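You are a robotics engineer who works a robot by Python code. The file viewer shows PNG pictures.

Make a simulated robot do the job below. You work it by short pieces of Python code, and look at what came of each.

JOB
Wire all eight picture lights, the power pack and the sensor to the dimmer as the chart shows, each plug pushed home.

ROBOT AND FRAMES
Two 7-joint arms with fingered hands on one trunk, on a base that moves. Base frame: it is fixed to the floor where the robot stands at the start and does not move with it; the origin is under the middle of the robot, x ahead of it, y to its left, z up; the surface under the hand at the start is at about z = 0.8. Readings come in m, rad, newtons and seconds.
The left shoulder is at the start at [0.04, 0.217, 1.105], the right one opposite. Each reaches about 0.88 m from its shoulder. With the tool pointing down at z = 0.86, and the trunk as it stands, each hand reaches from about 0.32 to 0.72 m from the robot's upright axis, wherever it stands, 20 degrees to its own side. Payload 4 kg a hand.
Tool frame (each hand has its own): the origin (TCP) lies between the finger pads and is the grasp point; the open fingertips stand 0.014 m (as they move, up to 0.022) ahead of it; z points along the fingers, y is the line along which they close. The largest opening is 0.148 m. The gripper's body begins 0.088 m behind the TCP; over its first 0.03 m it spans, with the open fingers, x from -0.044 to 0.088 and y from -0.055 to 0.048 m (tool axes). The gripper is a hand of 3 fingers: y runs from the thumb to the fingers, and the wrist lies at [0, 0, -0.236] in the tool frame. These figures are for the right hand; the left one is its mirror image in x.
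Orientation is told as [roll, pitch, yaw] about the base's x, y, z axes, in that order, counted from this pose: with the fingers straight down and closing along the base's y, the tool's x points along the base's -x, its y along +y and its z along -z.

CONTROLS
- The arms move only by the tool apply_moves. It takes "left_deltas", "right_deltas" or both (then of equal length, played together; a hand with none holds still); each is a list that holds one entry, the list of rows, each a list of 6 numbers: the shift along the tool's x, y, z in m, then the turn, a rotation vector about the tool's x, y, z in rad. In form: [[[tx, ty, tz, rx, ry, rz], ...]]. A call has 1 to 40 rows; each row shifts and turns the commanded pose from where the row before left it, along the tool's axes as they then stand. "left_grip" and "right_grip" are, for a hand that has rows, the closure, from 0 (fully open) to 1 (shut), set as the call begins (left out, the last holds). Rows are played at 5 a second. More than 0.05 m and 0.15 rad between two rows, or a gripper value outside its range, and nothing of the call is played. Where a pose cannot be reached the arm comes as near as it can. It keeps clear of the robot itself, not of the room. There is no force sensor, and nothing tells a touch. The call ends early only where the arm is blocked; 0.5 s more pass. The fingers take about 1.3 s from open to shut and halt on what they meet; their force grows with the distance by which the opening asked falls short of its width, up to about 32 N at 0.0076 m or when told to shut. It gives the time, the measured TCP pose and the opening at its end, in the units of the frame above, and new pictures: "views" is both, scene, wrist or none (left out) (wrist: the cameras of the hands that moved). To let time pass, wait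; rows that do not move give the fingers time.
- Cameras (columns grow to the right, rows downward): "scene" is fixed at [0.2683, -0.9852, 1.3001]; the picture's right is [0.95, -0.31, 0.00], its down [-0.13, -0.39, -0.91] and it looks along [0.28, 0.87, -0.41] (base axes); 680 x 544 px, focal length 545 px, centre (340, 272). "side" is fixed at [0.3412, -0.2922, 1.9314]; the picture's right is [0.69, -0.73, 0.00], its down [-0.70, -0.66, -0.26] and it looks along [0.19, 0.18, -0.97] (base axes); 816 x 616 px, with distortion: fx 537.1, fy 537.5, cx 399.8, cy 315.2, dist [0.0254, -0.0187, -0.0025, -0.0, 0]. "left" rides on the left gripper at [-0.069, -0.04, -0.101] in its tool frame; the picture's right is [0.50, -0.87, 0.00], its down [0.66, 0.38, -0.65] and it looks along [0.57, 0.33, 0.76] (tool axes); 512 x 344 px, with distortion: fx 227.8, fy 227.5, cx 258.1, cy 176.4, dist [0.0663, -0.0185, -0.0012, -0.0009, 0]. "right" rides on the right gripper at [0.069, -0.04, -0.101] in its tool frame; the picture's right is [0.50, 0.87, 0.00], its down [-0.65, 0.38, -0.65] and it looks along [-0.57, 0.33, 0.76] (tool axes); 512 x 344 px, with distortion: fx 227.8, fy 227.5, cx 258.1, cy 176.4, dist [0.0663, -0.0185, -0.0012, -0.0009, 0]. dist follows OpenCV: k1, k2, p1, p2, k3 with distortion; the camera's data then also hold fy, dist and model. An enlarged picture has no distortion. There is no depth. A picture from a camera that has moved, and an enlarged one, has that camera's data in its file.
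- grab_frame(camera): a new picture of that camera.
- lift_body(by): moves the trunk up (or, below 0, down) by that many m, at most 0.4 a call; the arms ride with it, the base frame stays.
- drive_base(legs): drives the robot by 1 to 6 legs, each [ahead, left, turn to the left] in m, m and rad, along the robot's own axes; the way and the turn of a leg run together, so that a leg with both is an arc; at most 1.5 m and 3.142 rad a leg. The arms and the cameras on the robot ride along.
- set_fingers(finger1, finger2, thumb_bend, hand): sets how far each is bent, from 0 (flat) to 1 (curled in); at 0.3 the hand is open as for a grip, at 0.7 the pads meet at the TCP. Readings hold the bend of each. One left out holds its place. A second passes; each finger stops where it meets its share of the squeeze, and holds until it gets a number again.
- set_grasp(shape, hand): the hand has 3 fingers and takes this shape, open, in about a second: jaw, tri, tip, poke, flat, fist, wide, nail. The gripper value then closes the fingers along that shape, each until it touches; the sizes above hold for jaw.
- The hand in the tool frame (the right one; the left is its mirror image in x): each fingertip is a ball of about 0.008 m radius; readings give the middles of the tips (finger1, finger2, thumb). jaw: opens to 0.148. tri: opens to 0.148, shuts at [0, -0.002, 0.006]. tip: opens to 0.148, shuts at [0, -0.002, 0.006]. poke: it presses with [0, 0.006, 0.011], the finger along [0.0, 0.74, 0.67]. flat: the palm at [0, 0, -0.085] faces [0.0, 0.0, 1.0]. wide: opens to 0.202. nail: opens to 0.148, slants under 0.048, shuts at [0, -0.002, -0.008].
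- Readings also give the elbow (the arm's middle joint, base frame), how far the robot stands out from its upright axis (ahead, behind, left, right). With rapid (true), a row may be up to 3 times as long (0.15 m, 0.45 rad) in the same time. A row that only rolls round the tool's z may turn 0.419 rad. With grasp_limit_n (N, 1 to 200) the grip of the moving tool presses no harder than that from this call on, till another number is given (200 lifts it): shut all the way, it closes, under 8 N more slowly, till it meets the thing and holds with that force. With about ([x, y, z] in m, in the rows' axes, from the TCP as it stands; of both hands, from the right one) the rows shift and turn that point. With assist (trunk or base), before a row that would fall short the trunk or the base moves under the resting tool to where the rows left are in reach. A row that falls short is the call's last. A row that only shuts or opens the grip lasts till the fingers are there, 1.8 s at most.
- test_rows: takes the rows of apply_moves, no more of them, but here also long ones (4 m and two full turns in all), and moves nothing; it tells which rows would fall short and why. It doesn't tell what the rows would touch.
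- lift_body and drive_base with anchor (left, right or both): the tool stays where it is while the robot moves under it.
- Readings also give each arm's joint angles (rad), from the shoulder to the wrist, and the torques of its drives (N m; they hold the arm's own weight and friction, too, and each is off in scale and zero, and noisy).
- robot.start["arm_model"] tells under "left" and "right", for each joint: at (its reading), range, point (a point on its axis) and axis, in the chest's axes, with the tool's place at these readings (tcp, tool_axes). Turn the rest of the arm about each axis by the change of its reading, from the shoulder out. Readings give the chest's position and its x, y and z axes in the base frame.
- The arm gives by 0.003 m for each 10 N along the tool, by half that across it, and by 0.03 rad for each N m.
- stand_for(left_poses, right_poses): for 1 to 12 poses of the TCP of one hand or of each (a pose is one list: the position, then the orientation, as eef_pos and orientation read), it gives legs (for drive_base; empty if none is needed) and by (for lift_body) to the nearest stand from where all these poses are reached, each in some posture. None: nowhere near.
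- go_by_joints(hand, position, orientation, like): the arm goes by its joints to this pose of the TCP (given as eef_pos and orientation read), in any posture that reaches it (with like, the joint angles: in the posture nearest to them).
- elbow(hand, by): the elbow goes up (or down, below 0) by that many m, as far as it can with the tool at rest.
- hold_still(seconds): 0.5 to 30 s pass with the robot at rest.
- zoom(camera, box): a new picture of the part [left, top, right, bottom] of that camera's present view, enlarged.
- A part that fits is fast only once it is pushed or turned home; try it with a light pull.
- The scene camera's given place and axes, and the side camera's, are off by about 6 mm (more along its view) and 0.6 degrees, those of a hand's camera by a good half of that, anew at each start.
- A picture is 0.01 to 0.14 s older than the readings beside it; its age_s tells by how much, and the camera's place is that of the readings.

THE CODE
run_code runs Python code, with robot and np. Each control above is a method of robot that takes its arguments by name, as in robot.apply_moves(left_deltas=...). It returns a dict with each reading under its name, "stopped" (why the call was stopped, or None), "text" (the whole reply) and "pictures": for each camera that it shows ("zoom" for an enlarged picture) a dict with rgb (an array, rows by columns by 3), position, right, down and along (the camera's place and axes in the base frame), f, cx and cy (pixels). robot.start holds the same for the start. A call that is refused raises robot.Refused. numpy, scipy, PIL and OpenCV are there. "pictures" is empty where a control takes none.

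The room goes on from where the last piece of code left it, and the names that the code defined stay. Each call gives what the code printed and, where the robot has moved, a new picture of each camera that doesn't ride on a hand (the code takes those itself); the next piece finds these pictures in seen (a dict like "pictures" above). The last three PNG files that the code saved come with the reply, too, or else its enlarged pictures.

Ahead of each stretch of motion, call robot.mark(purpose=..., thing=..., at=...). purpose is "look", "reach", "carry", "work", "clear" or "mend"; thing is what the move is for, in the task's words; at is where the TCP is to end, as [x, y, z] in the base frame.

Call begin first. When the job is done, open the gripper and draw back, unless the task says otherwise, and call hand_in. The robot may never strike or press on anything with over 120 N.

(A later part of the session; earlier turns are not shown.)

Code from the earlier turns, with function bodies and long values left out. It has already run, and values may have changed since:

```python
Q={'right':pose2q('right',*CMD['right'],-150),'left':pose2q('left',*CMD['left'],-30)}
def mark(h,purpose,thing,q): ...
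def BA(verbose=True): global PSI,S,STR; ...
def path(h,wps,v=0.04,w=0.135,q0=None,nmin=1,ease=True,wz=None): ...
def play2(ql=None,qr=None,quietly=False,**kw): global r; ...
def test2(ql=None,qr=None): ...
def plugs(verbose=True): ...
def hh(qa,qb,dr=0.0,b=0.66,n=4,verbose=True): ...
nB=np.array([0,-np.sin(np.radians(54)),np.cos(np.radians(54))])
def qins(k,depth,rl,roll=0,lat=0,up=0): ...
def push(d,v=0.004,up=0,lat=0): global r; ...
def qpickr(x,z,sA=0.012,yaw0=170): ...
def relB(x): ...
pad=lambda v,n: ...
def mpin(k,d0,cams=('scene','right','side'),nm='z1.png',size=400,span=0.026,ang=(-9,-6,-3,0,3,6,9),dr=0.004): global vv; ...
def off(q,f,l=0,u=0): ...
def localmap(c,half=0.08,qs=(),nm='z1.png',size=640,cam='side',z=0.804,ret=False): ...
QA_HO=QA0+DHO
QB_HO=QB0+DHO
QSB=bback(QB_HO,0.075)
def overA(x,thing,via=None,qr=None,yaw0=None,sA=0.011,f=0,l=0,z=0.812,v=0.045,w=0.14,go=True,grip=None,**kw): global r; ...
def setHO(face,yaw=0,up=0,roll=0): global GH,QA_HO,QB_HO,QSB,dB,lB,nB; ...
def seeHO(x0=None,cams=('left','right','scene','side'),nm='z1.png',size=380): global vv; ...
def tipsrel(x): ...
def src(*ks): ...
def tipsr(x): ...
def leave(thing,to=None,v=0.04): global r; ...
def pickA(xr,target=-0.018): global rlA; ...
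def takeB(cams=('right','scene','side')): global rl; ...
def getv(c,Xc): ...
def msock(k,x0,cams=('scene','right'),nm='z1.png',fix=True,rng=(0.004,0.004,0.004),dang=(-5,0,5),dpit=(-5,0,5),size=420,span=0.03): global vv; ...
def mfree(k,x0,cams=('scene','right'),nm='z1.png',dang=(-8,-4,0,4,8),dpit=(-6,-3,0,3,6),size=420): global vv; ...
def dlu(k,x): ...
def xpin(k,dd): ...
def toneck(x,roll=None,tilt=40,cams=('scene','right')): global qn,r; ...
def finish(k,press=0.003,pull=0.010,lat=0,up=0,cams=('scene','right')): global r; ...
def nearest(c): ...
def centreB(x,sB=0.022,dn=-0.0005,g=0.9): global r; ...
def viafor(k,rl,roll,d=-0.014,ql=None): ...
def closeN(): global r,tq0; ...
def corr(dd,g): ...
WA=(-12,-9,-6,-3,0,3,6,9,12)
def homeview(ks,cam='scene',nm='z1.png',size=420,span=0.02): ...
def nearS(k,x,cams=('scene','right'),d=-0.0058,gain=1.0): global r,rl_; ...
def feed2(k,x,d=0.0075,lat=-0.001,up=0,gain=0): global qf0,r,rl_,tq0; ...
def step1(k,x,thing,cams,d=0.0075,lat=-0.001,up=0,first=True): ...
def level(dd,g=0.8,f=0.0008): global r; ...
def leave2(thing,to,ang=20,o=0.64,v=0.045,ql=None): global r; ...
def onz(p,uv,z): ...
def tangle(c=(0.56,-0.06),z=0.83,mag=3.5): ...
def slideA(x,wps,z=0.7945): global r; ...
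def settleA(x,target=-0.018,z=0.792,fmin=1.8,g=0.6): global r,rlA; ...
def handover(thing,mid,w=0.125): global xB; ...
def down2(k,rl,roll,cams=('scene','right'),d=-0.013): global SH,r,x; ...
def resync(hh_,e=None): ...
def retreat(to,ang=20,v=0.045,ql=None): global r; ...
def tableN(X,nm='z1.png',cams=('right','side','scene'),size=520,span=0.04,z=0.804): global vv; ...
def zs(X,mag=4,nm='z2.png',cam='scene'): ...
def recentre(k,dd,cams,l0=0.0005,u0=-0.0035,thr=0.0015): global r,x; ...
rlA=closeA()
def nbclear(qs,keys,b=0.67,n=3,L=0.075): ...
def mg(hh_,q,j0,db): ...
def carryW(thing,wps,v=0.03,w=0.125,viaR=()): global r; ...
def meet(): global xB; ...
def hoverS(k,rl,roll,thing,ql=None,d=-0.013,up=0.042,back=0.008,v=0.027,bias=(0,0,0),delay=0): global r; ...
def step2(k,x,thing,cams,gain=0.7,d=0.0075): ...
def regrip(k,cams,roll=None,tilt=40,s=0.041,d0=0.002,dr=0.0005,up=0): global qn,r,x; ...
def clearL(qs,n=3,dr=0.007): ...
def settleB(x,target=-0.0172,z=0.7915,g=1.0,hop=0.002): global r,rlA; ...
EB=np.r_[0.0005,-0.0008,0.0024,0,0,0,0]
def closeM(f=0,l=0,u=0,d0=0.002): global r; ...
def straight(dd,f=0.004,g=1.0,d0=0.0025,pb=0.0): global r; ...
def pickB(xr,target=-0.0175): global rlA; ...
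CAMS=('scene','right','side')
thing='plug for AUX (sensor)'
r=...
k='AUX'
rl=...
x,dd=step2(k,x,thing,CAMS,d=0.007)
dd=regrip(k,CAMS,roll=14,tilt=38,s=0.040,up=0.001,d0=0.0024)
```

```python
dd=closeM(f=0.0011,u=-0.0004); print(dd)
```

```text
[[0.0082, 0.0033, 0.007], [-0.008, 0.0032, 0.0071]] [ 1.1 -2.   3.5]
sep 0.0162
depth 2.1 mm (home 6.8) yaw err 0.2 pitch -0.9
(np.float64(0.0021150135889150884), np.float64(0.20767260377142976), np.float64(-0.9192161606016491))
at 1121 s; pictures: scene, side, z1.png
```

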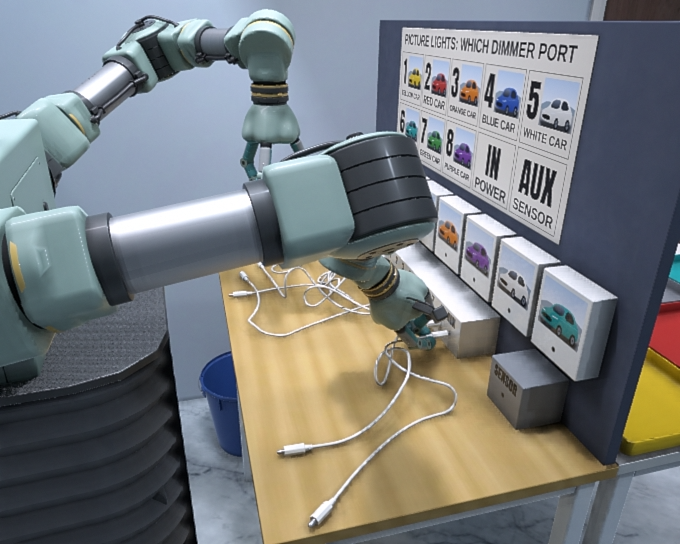

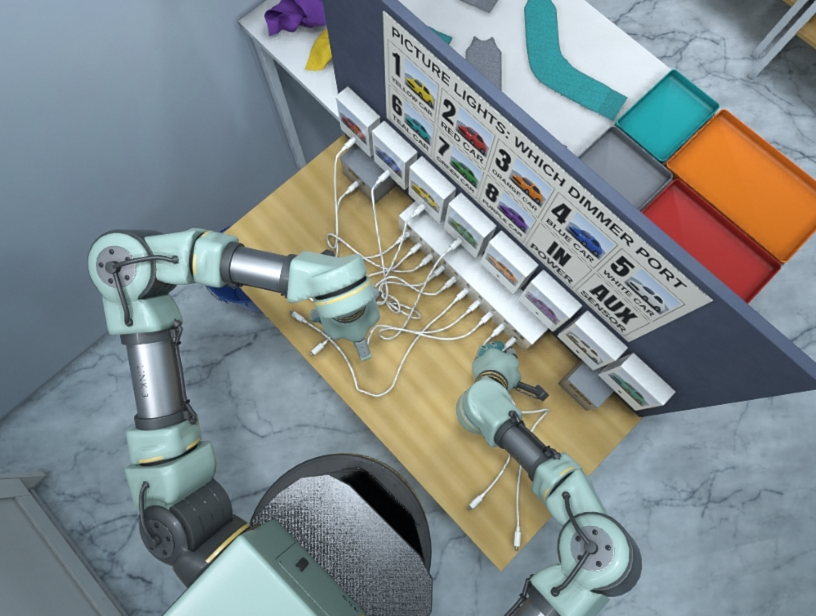

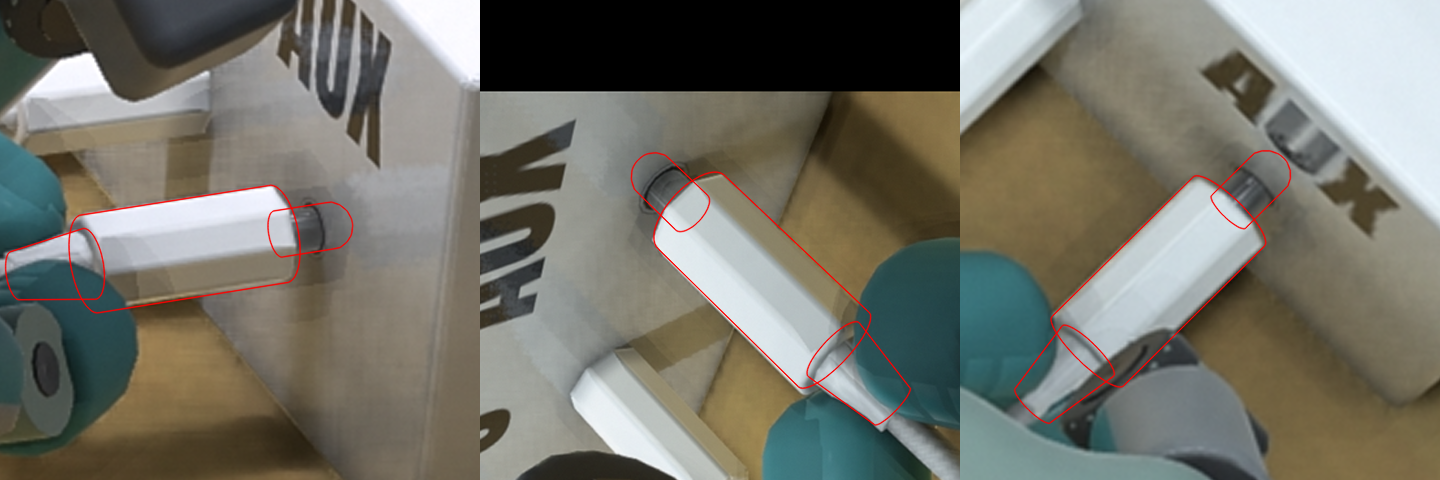

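```python
push(0.0075,v=0.003,up=0.0014,lat=-0.0006); dd=mpin(k,0.004,cams=CAMS,dr=0.003,ang=WA,size=480,span=0.03); t=np.array(r['right_fingertips'][:2]); print(t[0,0]-t[1,0])
```

```text
right t 1122.6 rows 5 err [-1.6 -2.9  3.5] [-6.  9. -0.] q [ 1.77  0.1  -2.15  1.6  -2.48  1.04  1.76] [0.67, 0.67, 1.0]
[[0.0092, 0.0073, 0.0079], [-0.0105, 0.0066, 0.0085]] F [ 6.8 -0.8  0.9]
depth 5.9 mm (home 6.8) yaw err -5.9 pitch -4.8
0.019700000000000002
at 1123 s; pictures: scene, side, z1.png
```

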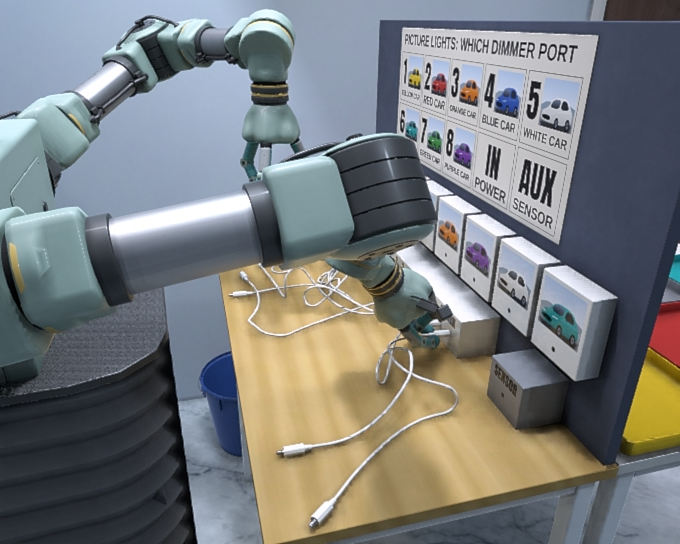

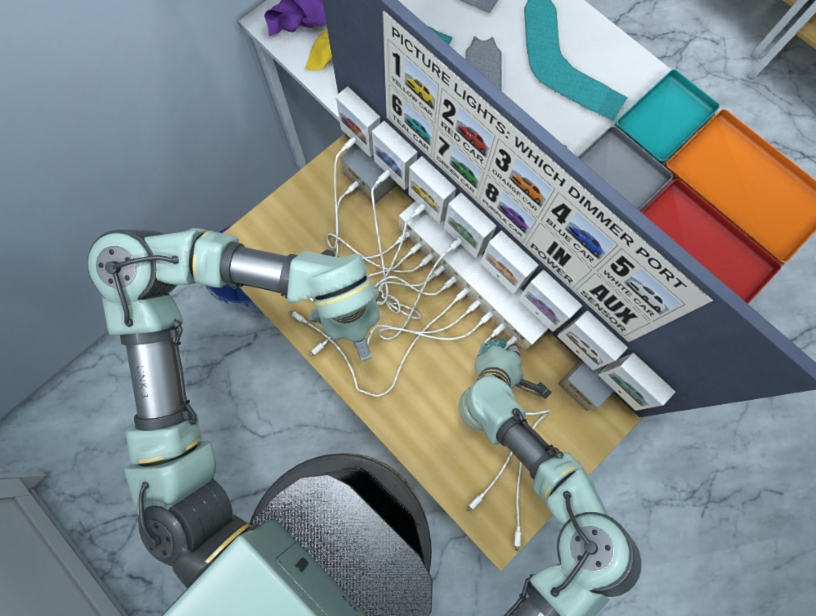

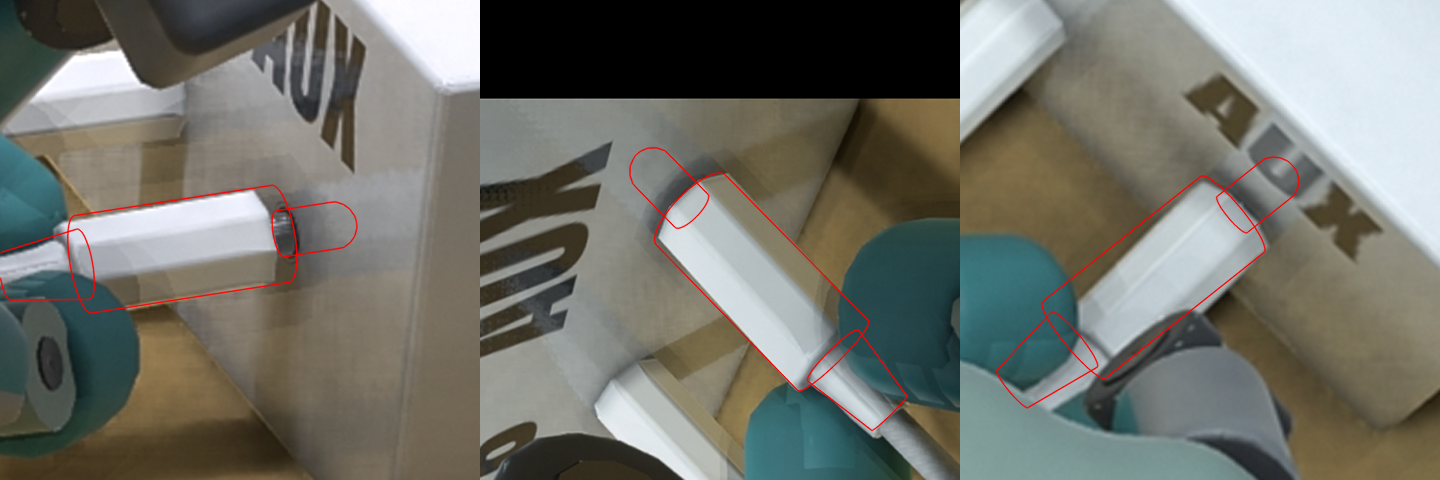

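```python
push(0.005,v=0.002,up=0.0008,lat=-0.0005); dd=mpin(k,0.0055,cams=CAMS,dr=0.002,ang=WA,size=480,span=0.03); t=np.array(r['right_fingertips'][:2]); print(t[0,0]-t[1,0])
```

```text
right t 1124.8 rows 5 err [-4.  -1.   2.3] [-9.  9. -2.] q [ 1.77  0.1  -2.15  1.59 -2.47  1.03  1.74] [0.69, 0.68, 1.0]
[[0.0096, 0.0027, 0.0068], [-0.0088, 0.0032, 0.0071]] F [12.1 -1.4  1.6]
depth 7.0 mm (home 6.8) yaw err 0.9 pitch 2.1
0.0184
at 1125 s; pictures: scene, side, z1.png
```

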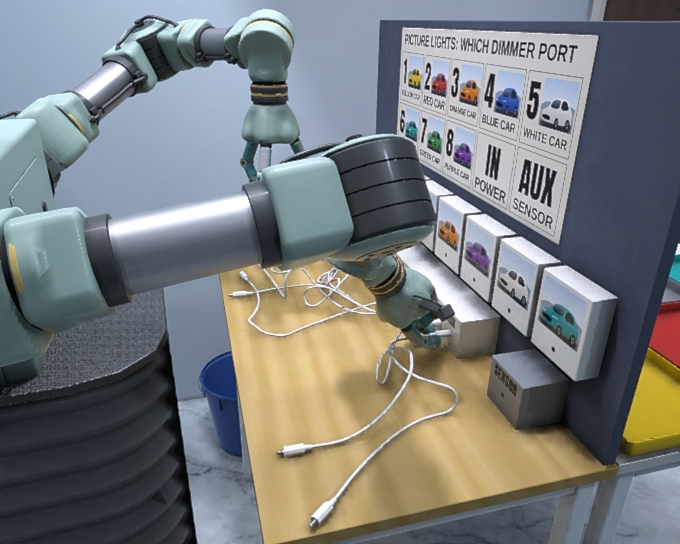

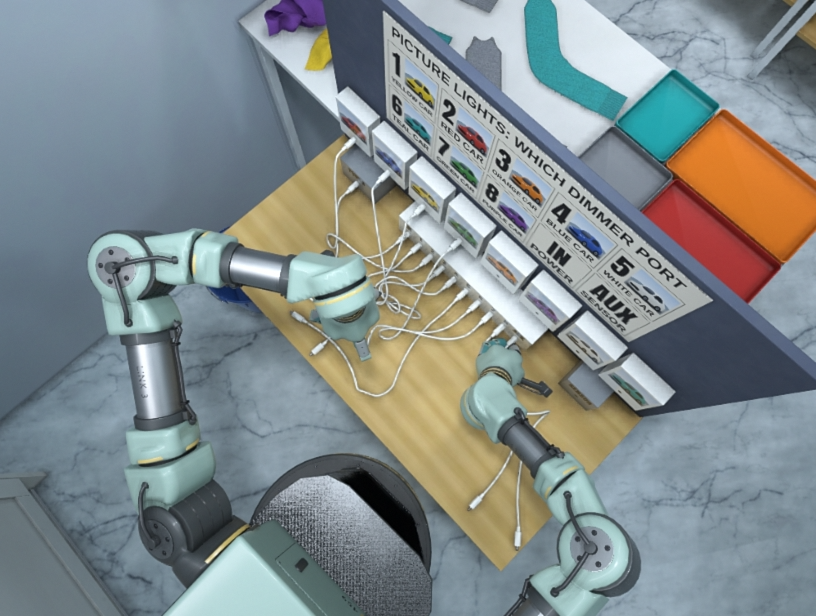

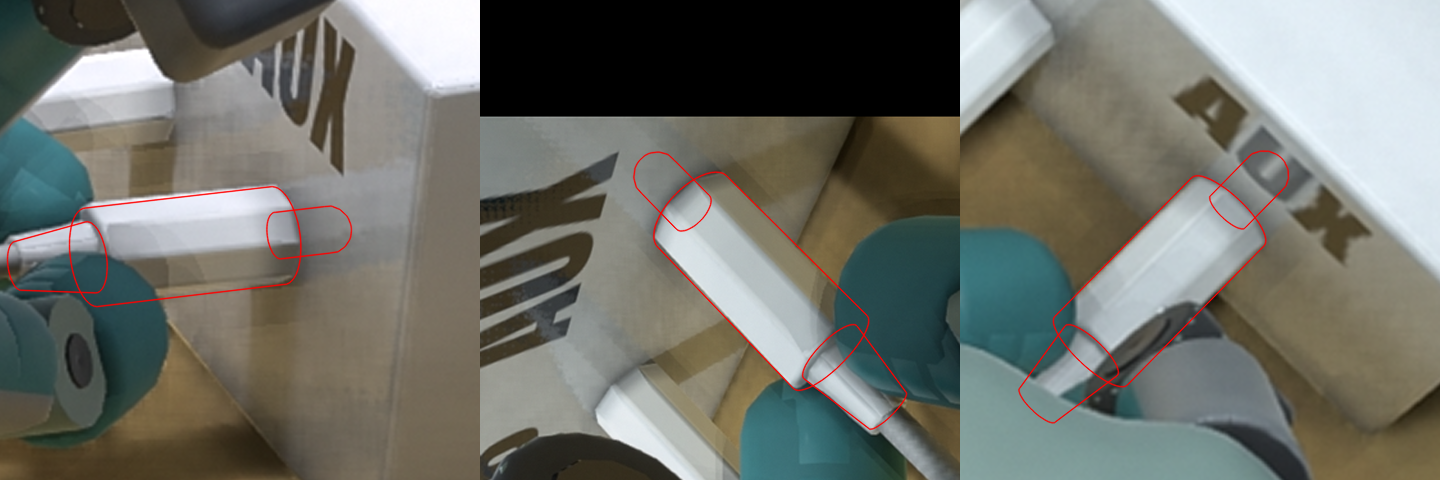

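```python
QW3=np.r_[0.59,-0.53,1.05,368,28,35,180]
print(leave2(thing,QW3,o=0.635,v=0.045,ang=12)); homeview(['8','AUX'],cam='side',nm='z2.png')
PL=plugs(False); xI2=nearest([0.36,-0.46]); xJ2=nearest([0.35,-0.57]); print(xI2,xJ2)
localmap([0.51,-0.44],0.2,[qpickr(xI2,0.8,0.011,270),qpickr(xJ2,0.8,0.011,290)],size=900)
```

```text
pull [ 1.6 -3.1  3. ]
True
[  0.3598  -0.4604   0.8067 177.3868  -0.0032] [   0.3696   -0.5768    0.8067 -144.1548   -0.0006]
at 1130 s; pictures: scene, side, z2.png, z1.png
```

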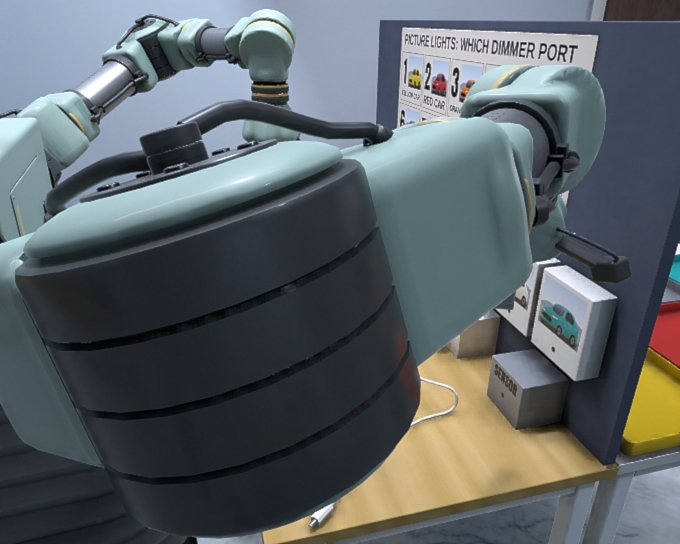

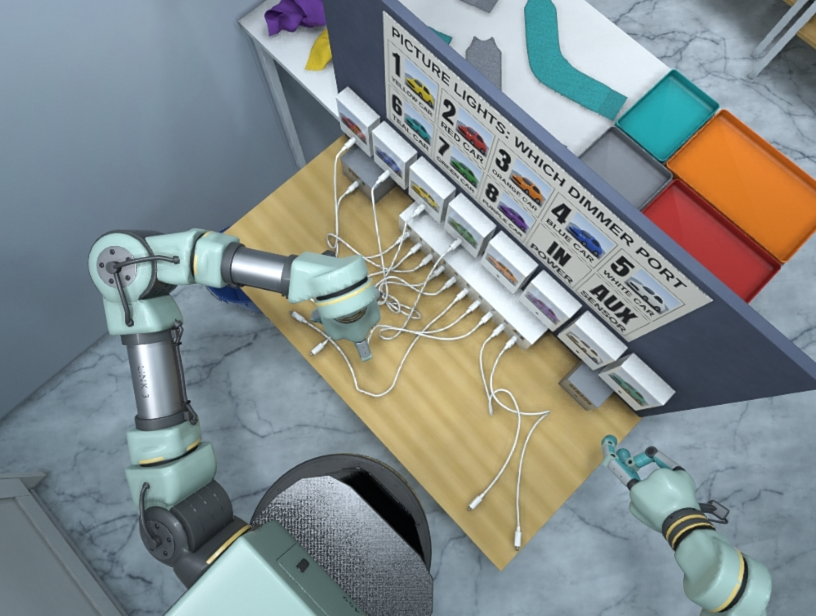

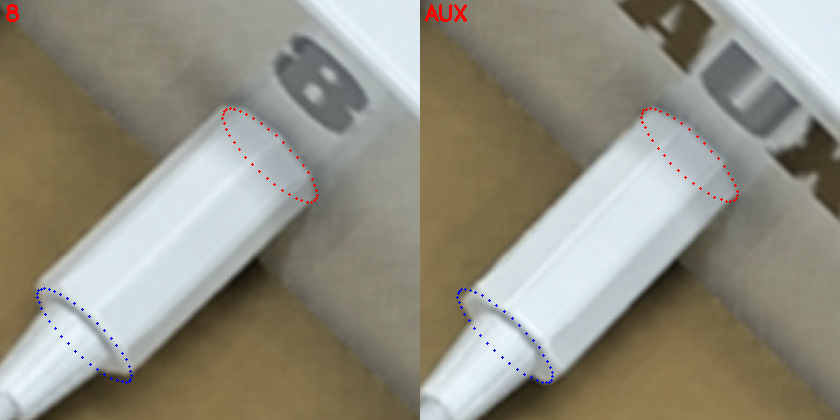

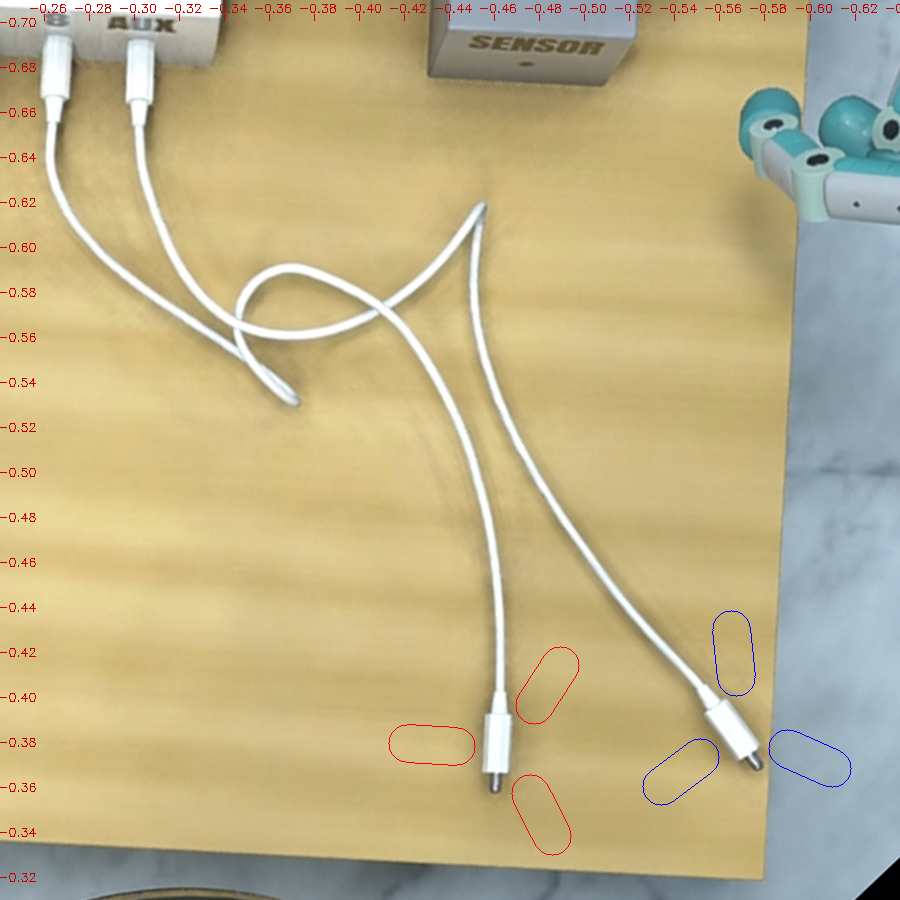

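```python
rlT=(np.array([-0.003,-0.0155,0.028]),np.array([-0.005,-0.66,0.751])/np.linalg.norm([-0.005,-0.66,0.751]))
def reachtest(kk,face,yaw,rolls,tilt2=38):
    setHO(face,yaw)
    for roll in rolls:
        pre=qins(kk,-0.014,rlT,roll)-EB; mid=qins(kk,-0.034,rlT,roll,up=0.012 if S[kk][2]>0.9 else 0.04)
        qn=pre.copy(); qn[3]=360+PSI; qn[4]=tilt2
        qs=path('right',[QSB,QB_HO,0.5*(QB_HO+mid)+np.r_[-0.012,0,0.01,0,-6,0,0],mid,pre,off(pre,0.02),off(qn,0.008),off(qn,0.028)],v=0.06,w=0.2)
        print(kk,roll,pre.round(3),len(qs),test2(None,qs)[:250])
reachtest('purple',(0.585,-0.33,0.975),18,(18,10))
reachtest('sensor',(0.575,-0.40,0.975),10,(15,8,0,-8))
reachtest('white',(0.575,-0.33,0.975),15,(18,10,0))
reachtest('teal',(0.575,-0.38,0.975),12,(18,10,0,-8))
print(robot.start['arm_model']['right']['range'])
```

```text
purple 18 [  0.673  -0.299   0.917 356.703  48.597  18.    180.   ] 11 every row is in reach
purple 10 [  0.673  -0.299   0.917 356.713  48.64   10.    180.   ] 12 every row is in reach
sensor 15 [  0.628  -0.469   0.825 356.708  48.613  15.    180.   ] 11 right hand would fall short: row 8, 9 (row 8: joint 5 at its end (1 is at the shoulder); short by 0.019 m and 0.105 rad; another posture of the arm reaches the last pose; with assist the robot looks for a place from which the rows are in reach)
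sensor 8 [  0.628  -0.47    0.825 356.715  48.65    8.    180.   ] 12 right hand would fall short: row 9, 10 (row 9: joint 5 at its end (1 is at the shoulder); short by 0.016 m and 0.07 rad; another posture of the arm reaches the last pose; with assist the robot looks for a place from which the rows are in reach)
sensor 0 [  0.628  -0.47    0.826 356.718  48.69    0.    180.   ] 12 every row is in reach
sensor -8 [  0.628  -0.47    0.826 356.715  48.73   -8.    180.   ] 13 every row is in reach
white 18 [  0.667  -0.404   0.917 356.703  48.597  18.    180.   ] 12 every row is in reach
white 10 [  0.667  -0.404   0.917 356.713  48.64   10.    180.   ] 12 every row is in reach
white 0 [  0.667  -0.405   0.917 356.718  48.69    0.    180.   ] 13 every row is in reach
teal 18 [  0.662  -0.508   0.917 356.703  48.597  18.    180.   ] 11 every row is in reach
teal 10 [  0.662  -0.509   0.917 356.713  48.64   10.    180.   ] 11 every row is in reach
teal 0 [  0.662  -0.509   0.917 356.718  48.69    0.    180.   ] 12 every row is in reach
teal -8 [  0.662  -0.51    0.918 356.715  48.73   -8.    180.   ] 13 every row is in reach
[[-1.15192, 2.96706], [-0.40143, 2.56563], [-2.56563, 2.56563], [0.03491, 2.51327], [-2.86234, 2.86234], [-2.86234, 2.86234], [-3.00197, 3.00197]]
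at 1130 s; pictures: scene, side
```

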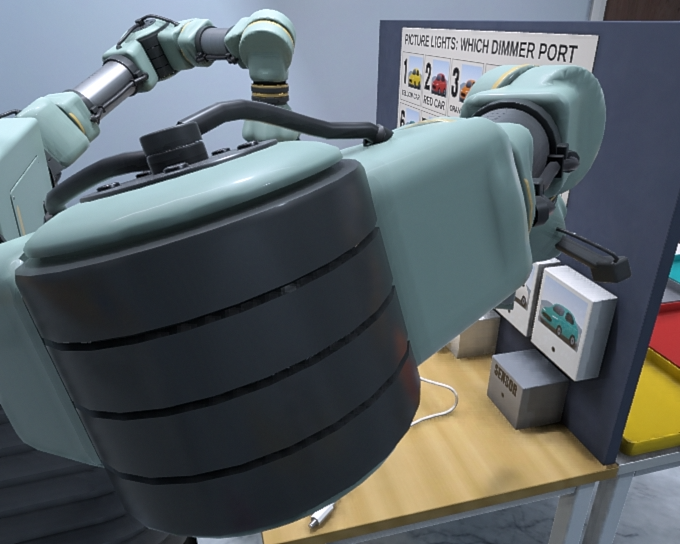

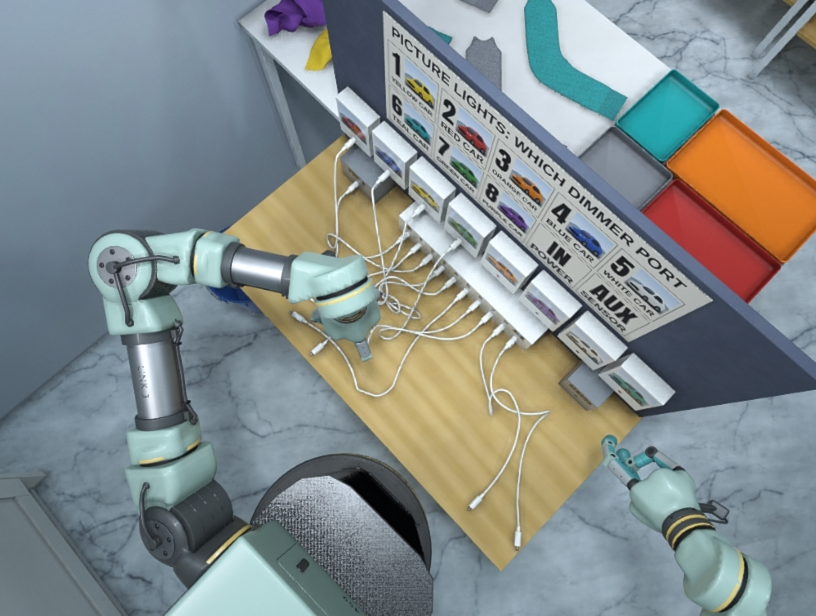

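```python
thing='plug for the purple light (port 8)'
x=xI2.copy(); xr=overA(x,thing,yaw0=267,z=0.808,via=[np.r_[0.42,-0.28,0.96,222,0,0,0]],v=0.045)
```

```text
12 clear 0.03 every row is in reach
seen [  0.3589  -0.4598   0.8067 177.4015   0.0068] shift [-0.0008  0.0006  0.      0.0147  0.01  ]
at 1134 s; pictures: scene, side, z1.png
```

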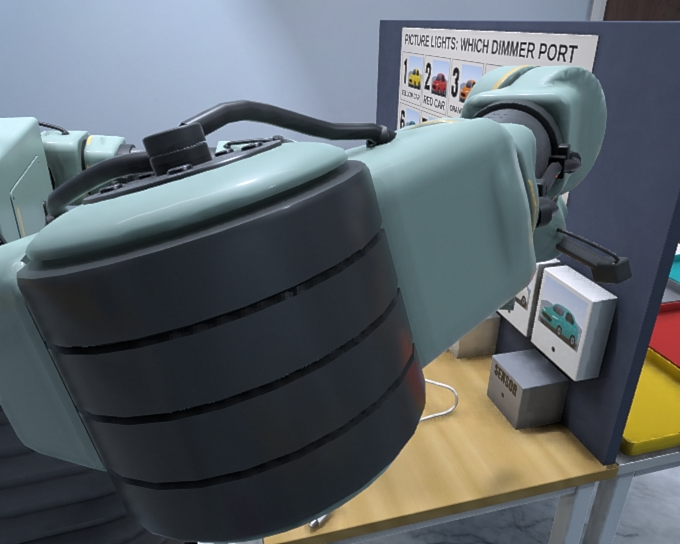

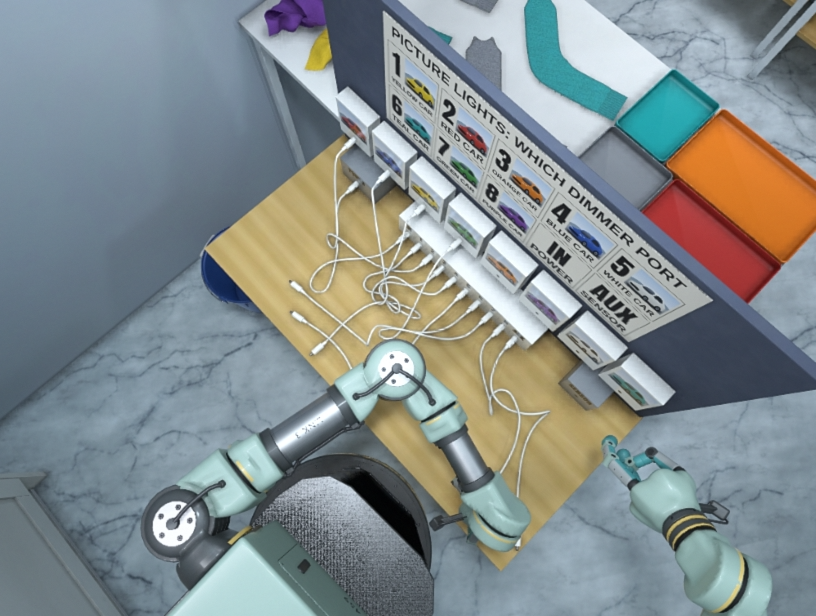

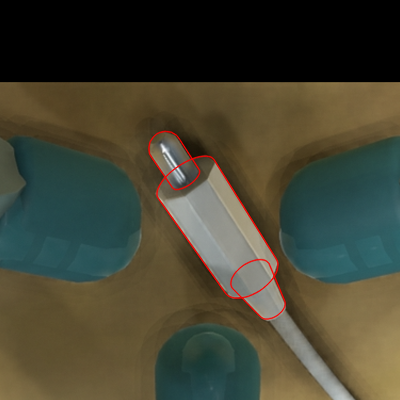

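```python
ok,xr=pickB(xr); print(ok,rlA)
```

```text
z 0.792 F [-0.3  0.4 -4. ] tcp z 0.7991
ball in tool [-18.3  -4.   -7.5] [-1.    -0.002  0.002]
1135.6 [[-0.0137, 0.0083, -0.0077], [0.0131, 0.0084, -0.0083], [0.0004, -0.018, -0.0079]]
held: score 32 ball [-14.6  -2.2  -5.9] yaw 5.9 pitch -2.6 [[-0.0136, 0.0078, -0.0098], [0.0114, 0.0069, -0.0091], [-0.0001, -0.0169, -0.0089]]
True (array([-0.0146, -0.0022, -0.0059]), array([-0.9936,  0.1035, -0.046 ]))
at 1137 s; pictures: scene, side, z2.png, z1.png
```

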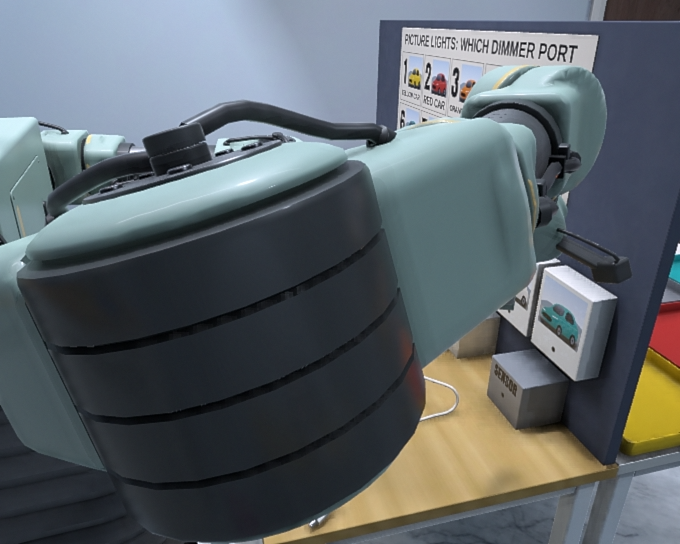

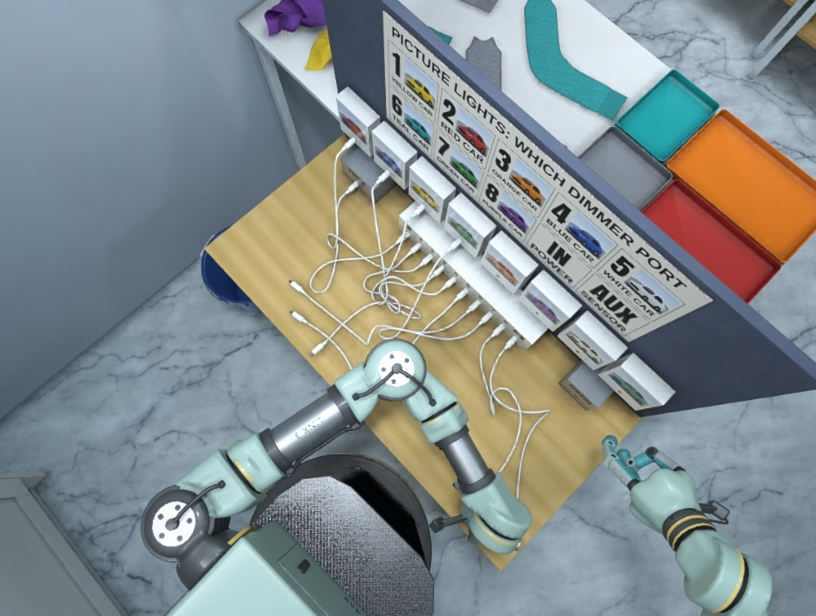

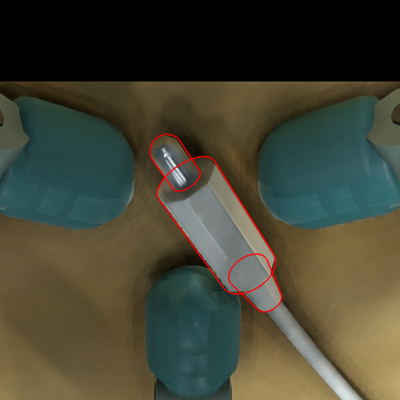

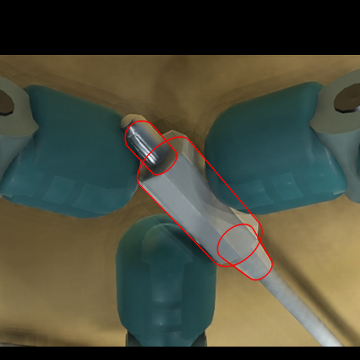

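```python
setHO((0.58,-0.27,0.985),21)
wps=[np.r_[0.39,-0.44,0.89,250,0,0,0],np.r_[0.43,-0.35,0.96,205,-6,0,0],np.r_[0.51,-0.29,0.975,155,-20,0,0]]
ql=path('left',wps+[QA_HO],v=0.03,w=0.125); print(clearL(ql))
def carryW2(thing,wps,v=0.03,w=0.125,nR=11):
    """as carryW, but the right hand starts late"""
    global r
    mark('left','carry',thing,QA_HO); ql=path('left',list(wps)+[QA_HO],v=v,w=w)
    qr=path('right',[QSB],nmin=nR); qr=np.vstack([[Q['right']]*max(0,len(ql)-len(qr)),qr]) if len(ql)>len(qr) else qr
    n=max(len(ql),len(qr)); c=hh(pad(ql,n),pad(qr,n),b=0.62,verbose=False); t=test2(ql,qr); print(len(ql),'clear',round(c,3),t[:260])
    if c<0.01 or 'every row' not in t: return False
    r=play2(ql,qr,quietly=True); print(r['time_s'],r['left_fingertips']); return True
ok=carryW2(thing,wps)
if ok: xB=seeHO(cams=('left','right','side'),nm='z2.png')
```

```text
clearL [('cam', 'lights', 97), ('cam', 'wall', 103), ('nr1', 'lights', 107)]
0.09692130613948374
25 clear 0.03 every row is in reach
1143.2 [[-0.013, 0.0069, -0.0089], [0.0134, 0.0074, -0.0088], [0.0006, -0.0161, -0.0091]]
plug [ 0.5841 -0.2642  0.9819 31.6074  0.1586] score 86 in left [-15.1  -1.5  -6.1] [-0.98  0.13 -0.12]
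at 1143 s; pictures: scene, side, z2.png
```

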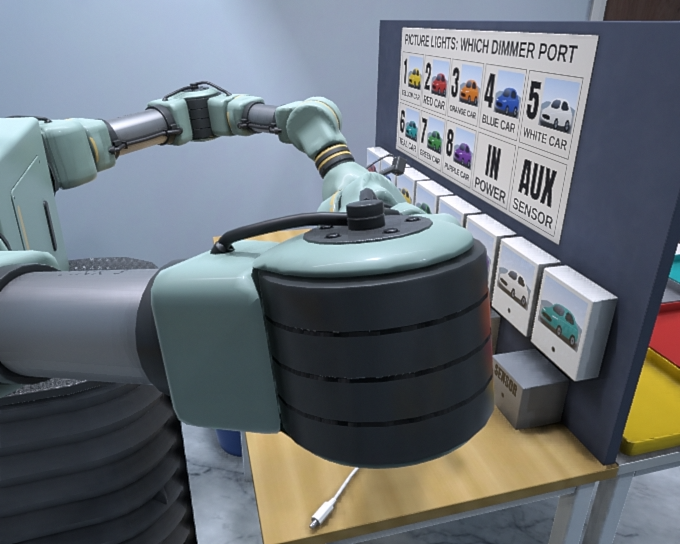

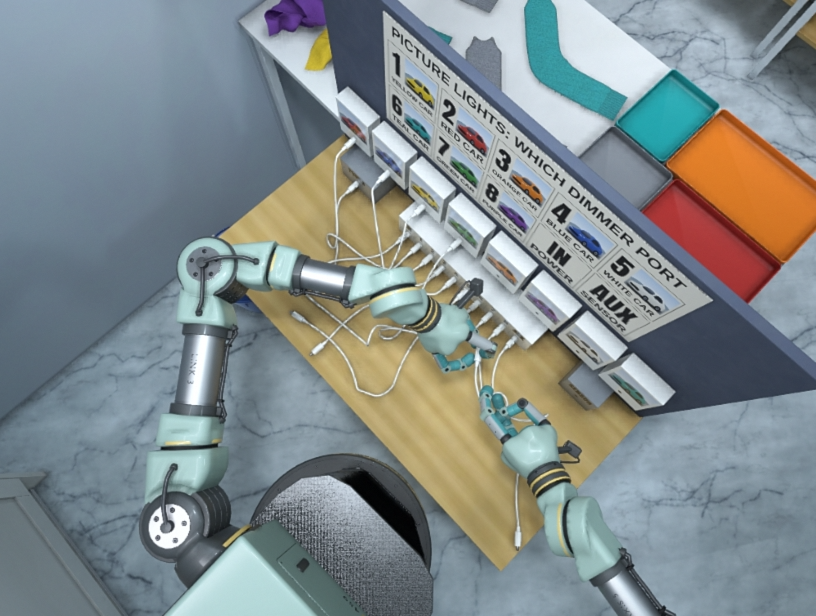

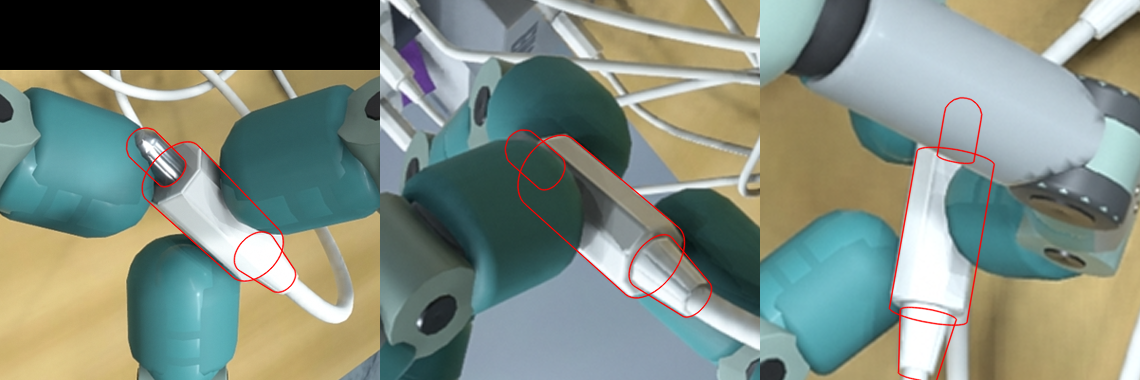

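```python
print(meet())
```

```text
plug [ 0.584  -0.2643  0.9818 31.6248  0.2382] score 86 in left [-15.   -1.5  -6.1] [-0.98  0.13 -0.12]
[(('frT', 'fT-1'), np.float64(-0.1)), (('fr0', 'fT-1'), np.float64(1.6)), (('thT', 'fT-1'), np.float64(3.8)), (('frT', 'fT1'), np.float64(4.9))]
[  0.559  -0.279   0.981 389.673  47.007  53.686 180.   ] every row is in reach
plug [ 0.5845 -0.2639  0.9826 30.8905  0.4185] score 85 in left [-15.6  -1.9  -6.7] [-0.99  0.13 -0.11]
pinch point: sB, n, lateral mm [21.9  0.1 -3.7]
True
at 1145 s; pictures: scene, side, z2.png, z1.png
```

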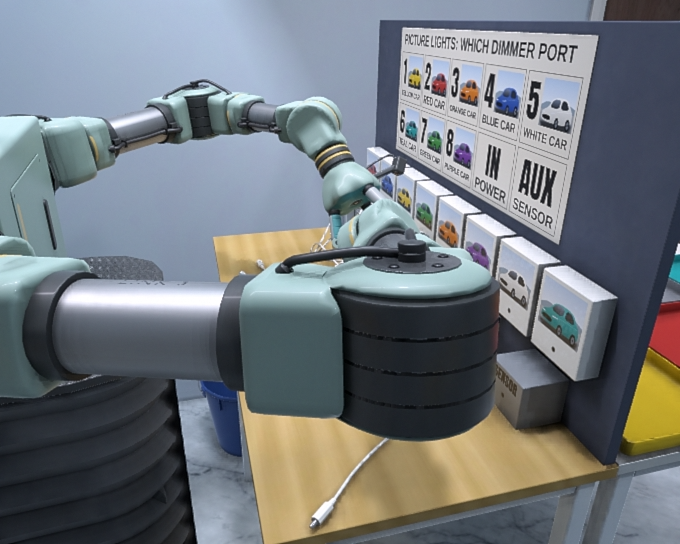

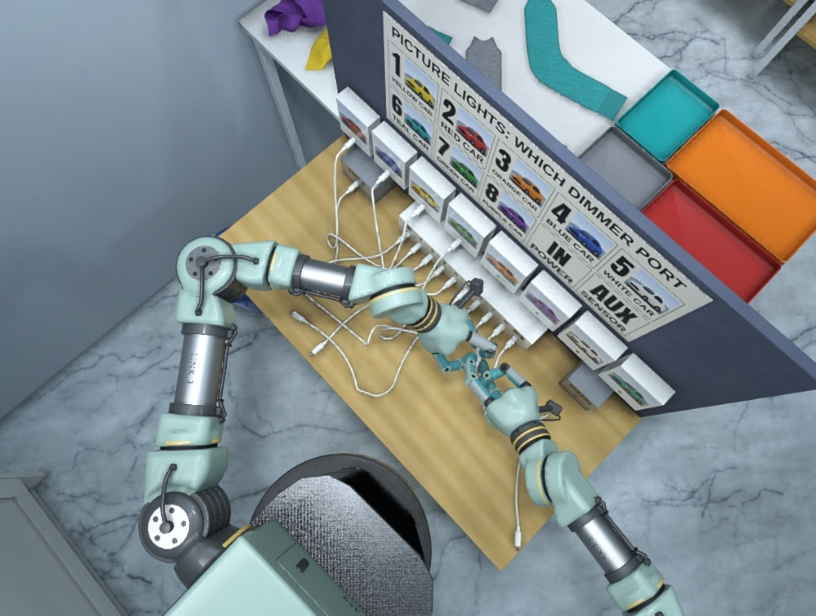

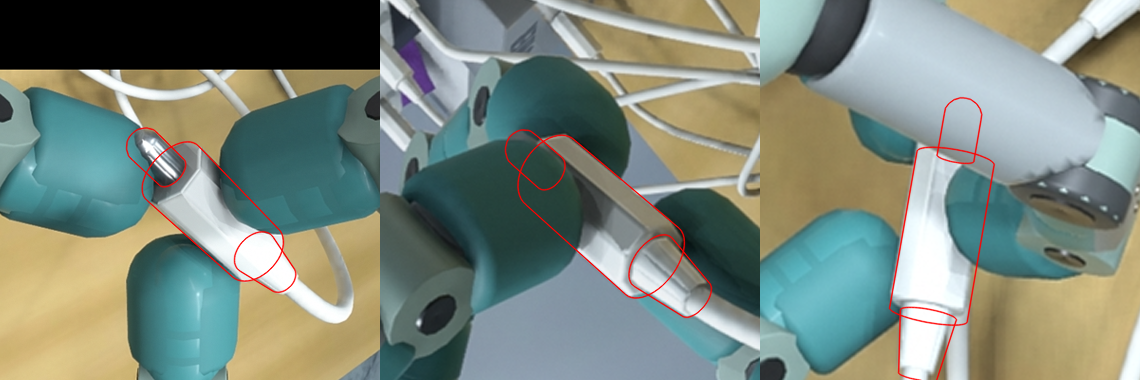

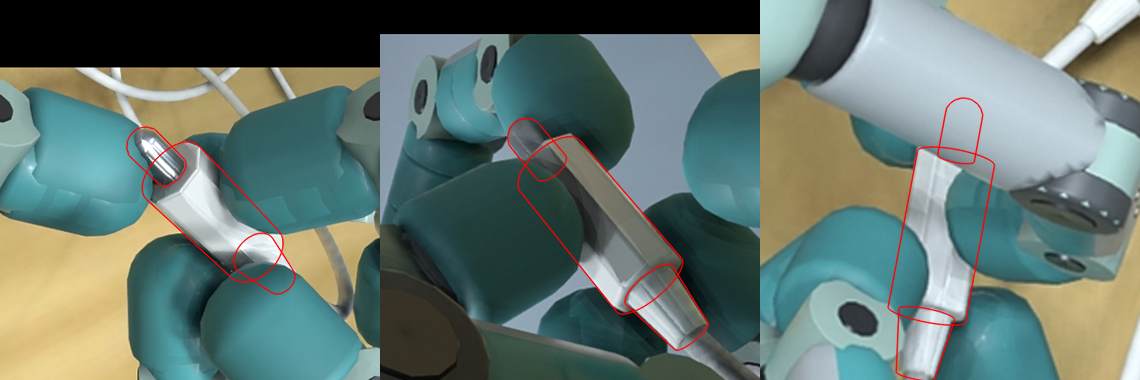

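```python
ok=centreB(xB); print(ok)
if ok: print(takeB(cams=('right','side')))
```

```text
pinch point: sB, n, lateral mm [21.9  0.1 -3.7]
pinch point: sB, n, lateral mm [20.4  1.  -0.7]
False
at 1145 s; pictures: scene, side
```

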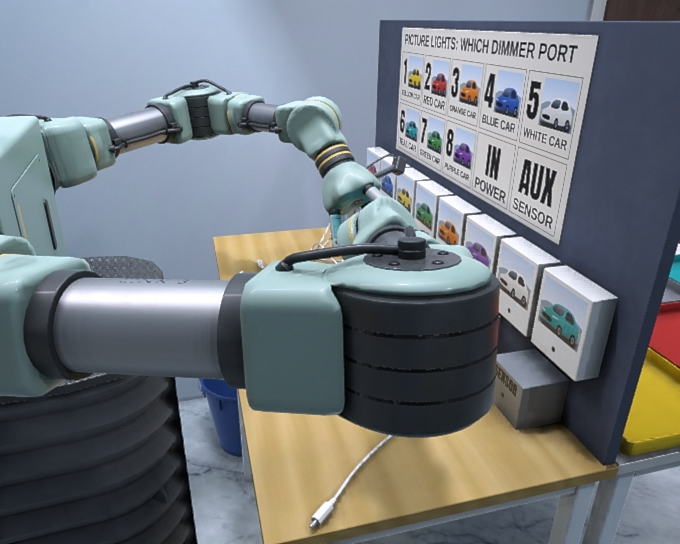

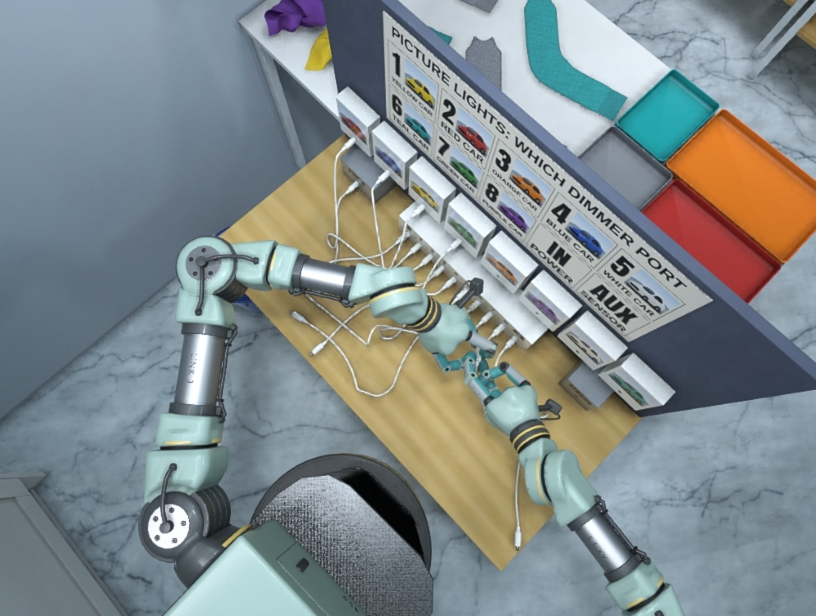

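```python
ok=centreB(xB); print(ok)
if ok: print(takeB(cams=('right','side')))
```

```text
pinch point: sB, n, lateral mm [20.4  1.  -0.7]
pinch point: sB, n, lateral mm [21.6 -2.7  1. ]
False
at 1146 s; pictures: scene, side
```

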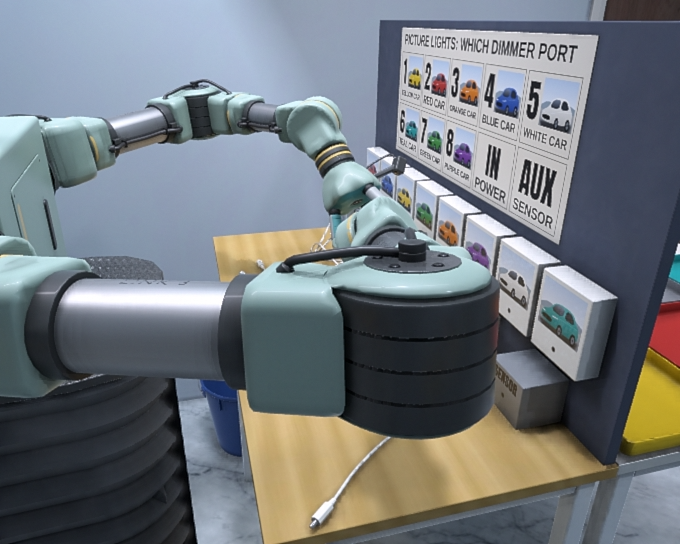

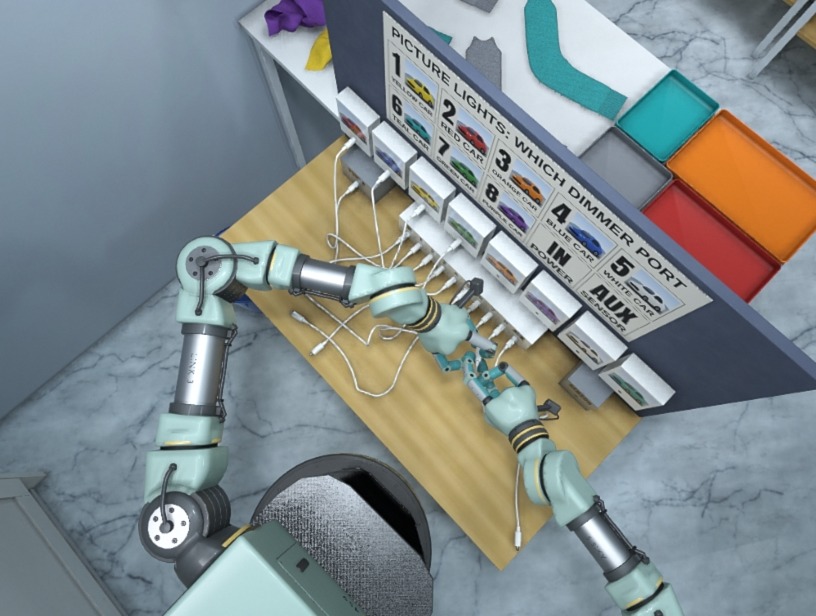

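```python
xB=seeHO(xB,cams=('left','right','side')); v=relB(xB); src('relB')
```

```text
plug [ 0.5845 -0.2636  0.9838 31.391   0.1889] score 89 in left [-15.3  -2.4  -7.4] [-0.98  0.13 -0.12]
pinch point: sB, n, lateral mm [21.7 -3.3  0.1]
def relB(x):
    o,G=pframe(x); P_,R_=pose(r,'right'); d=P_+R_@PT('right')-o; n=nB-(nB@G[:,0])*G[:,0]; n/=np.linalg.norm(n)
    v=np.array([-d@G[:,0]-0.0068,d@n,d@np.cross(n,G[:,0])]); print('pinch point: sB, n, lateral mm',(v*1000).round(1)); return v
at 1146 s; pictures: z1.png
```

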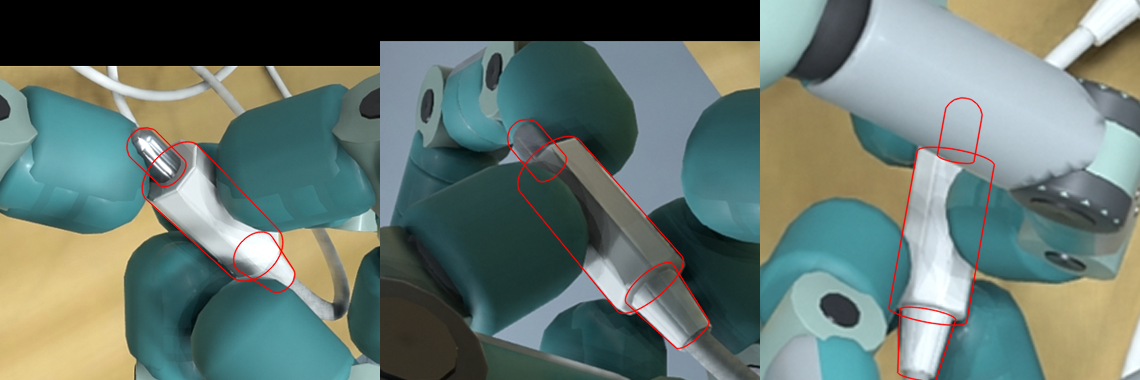

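```python
q=Q['right'].copy(); q[:3]+=0.0016*nB; r=play2(None,[q,q],quietly=True); v=relB(xB)
if -0.003<v[1]<0.001: print(takeB(cams=('right','side')))
```

```text
pinch point: sB, n, lateral mm [23.2 -1.3  0.6]
[0.68, 0.64, 1.0] [[0.0083, 0.005, 0.0067], [-0.0143, 0.0053, 0.0104]] sep 0.0226
1150.9 [[0.0078, 0.0028, 0.0061], [-0.0165, 0.0066, 0.0098]]
score 70 50 in pinch [ -0.4 -16.3  26.4] [ 0.105 -0.671  0.734] tilt 47.6
s 21.2 n -3.1
True
at 1151 s; pictures: scene, side, z1.png
```

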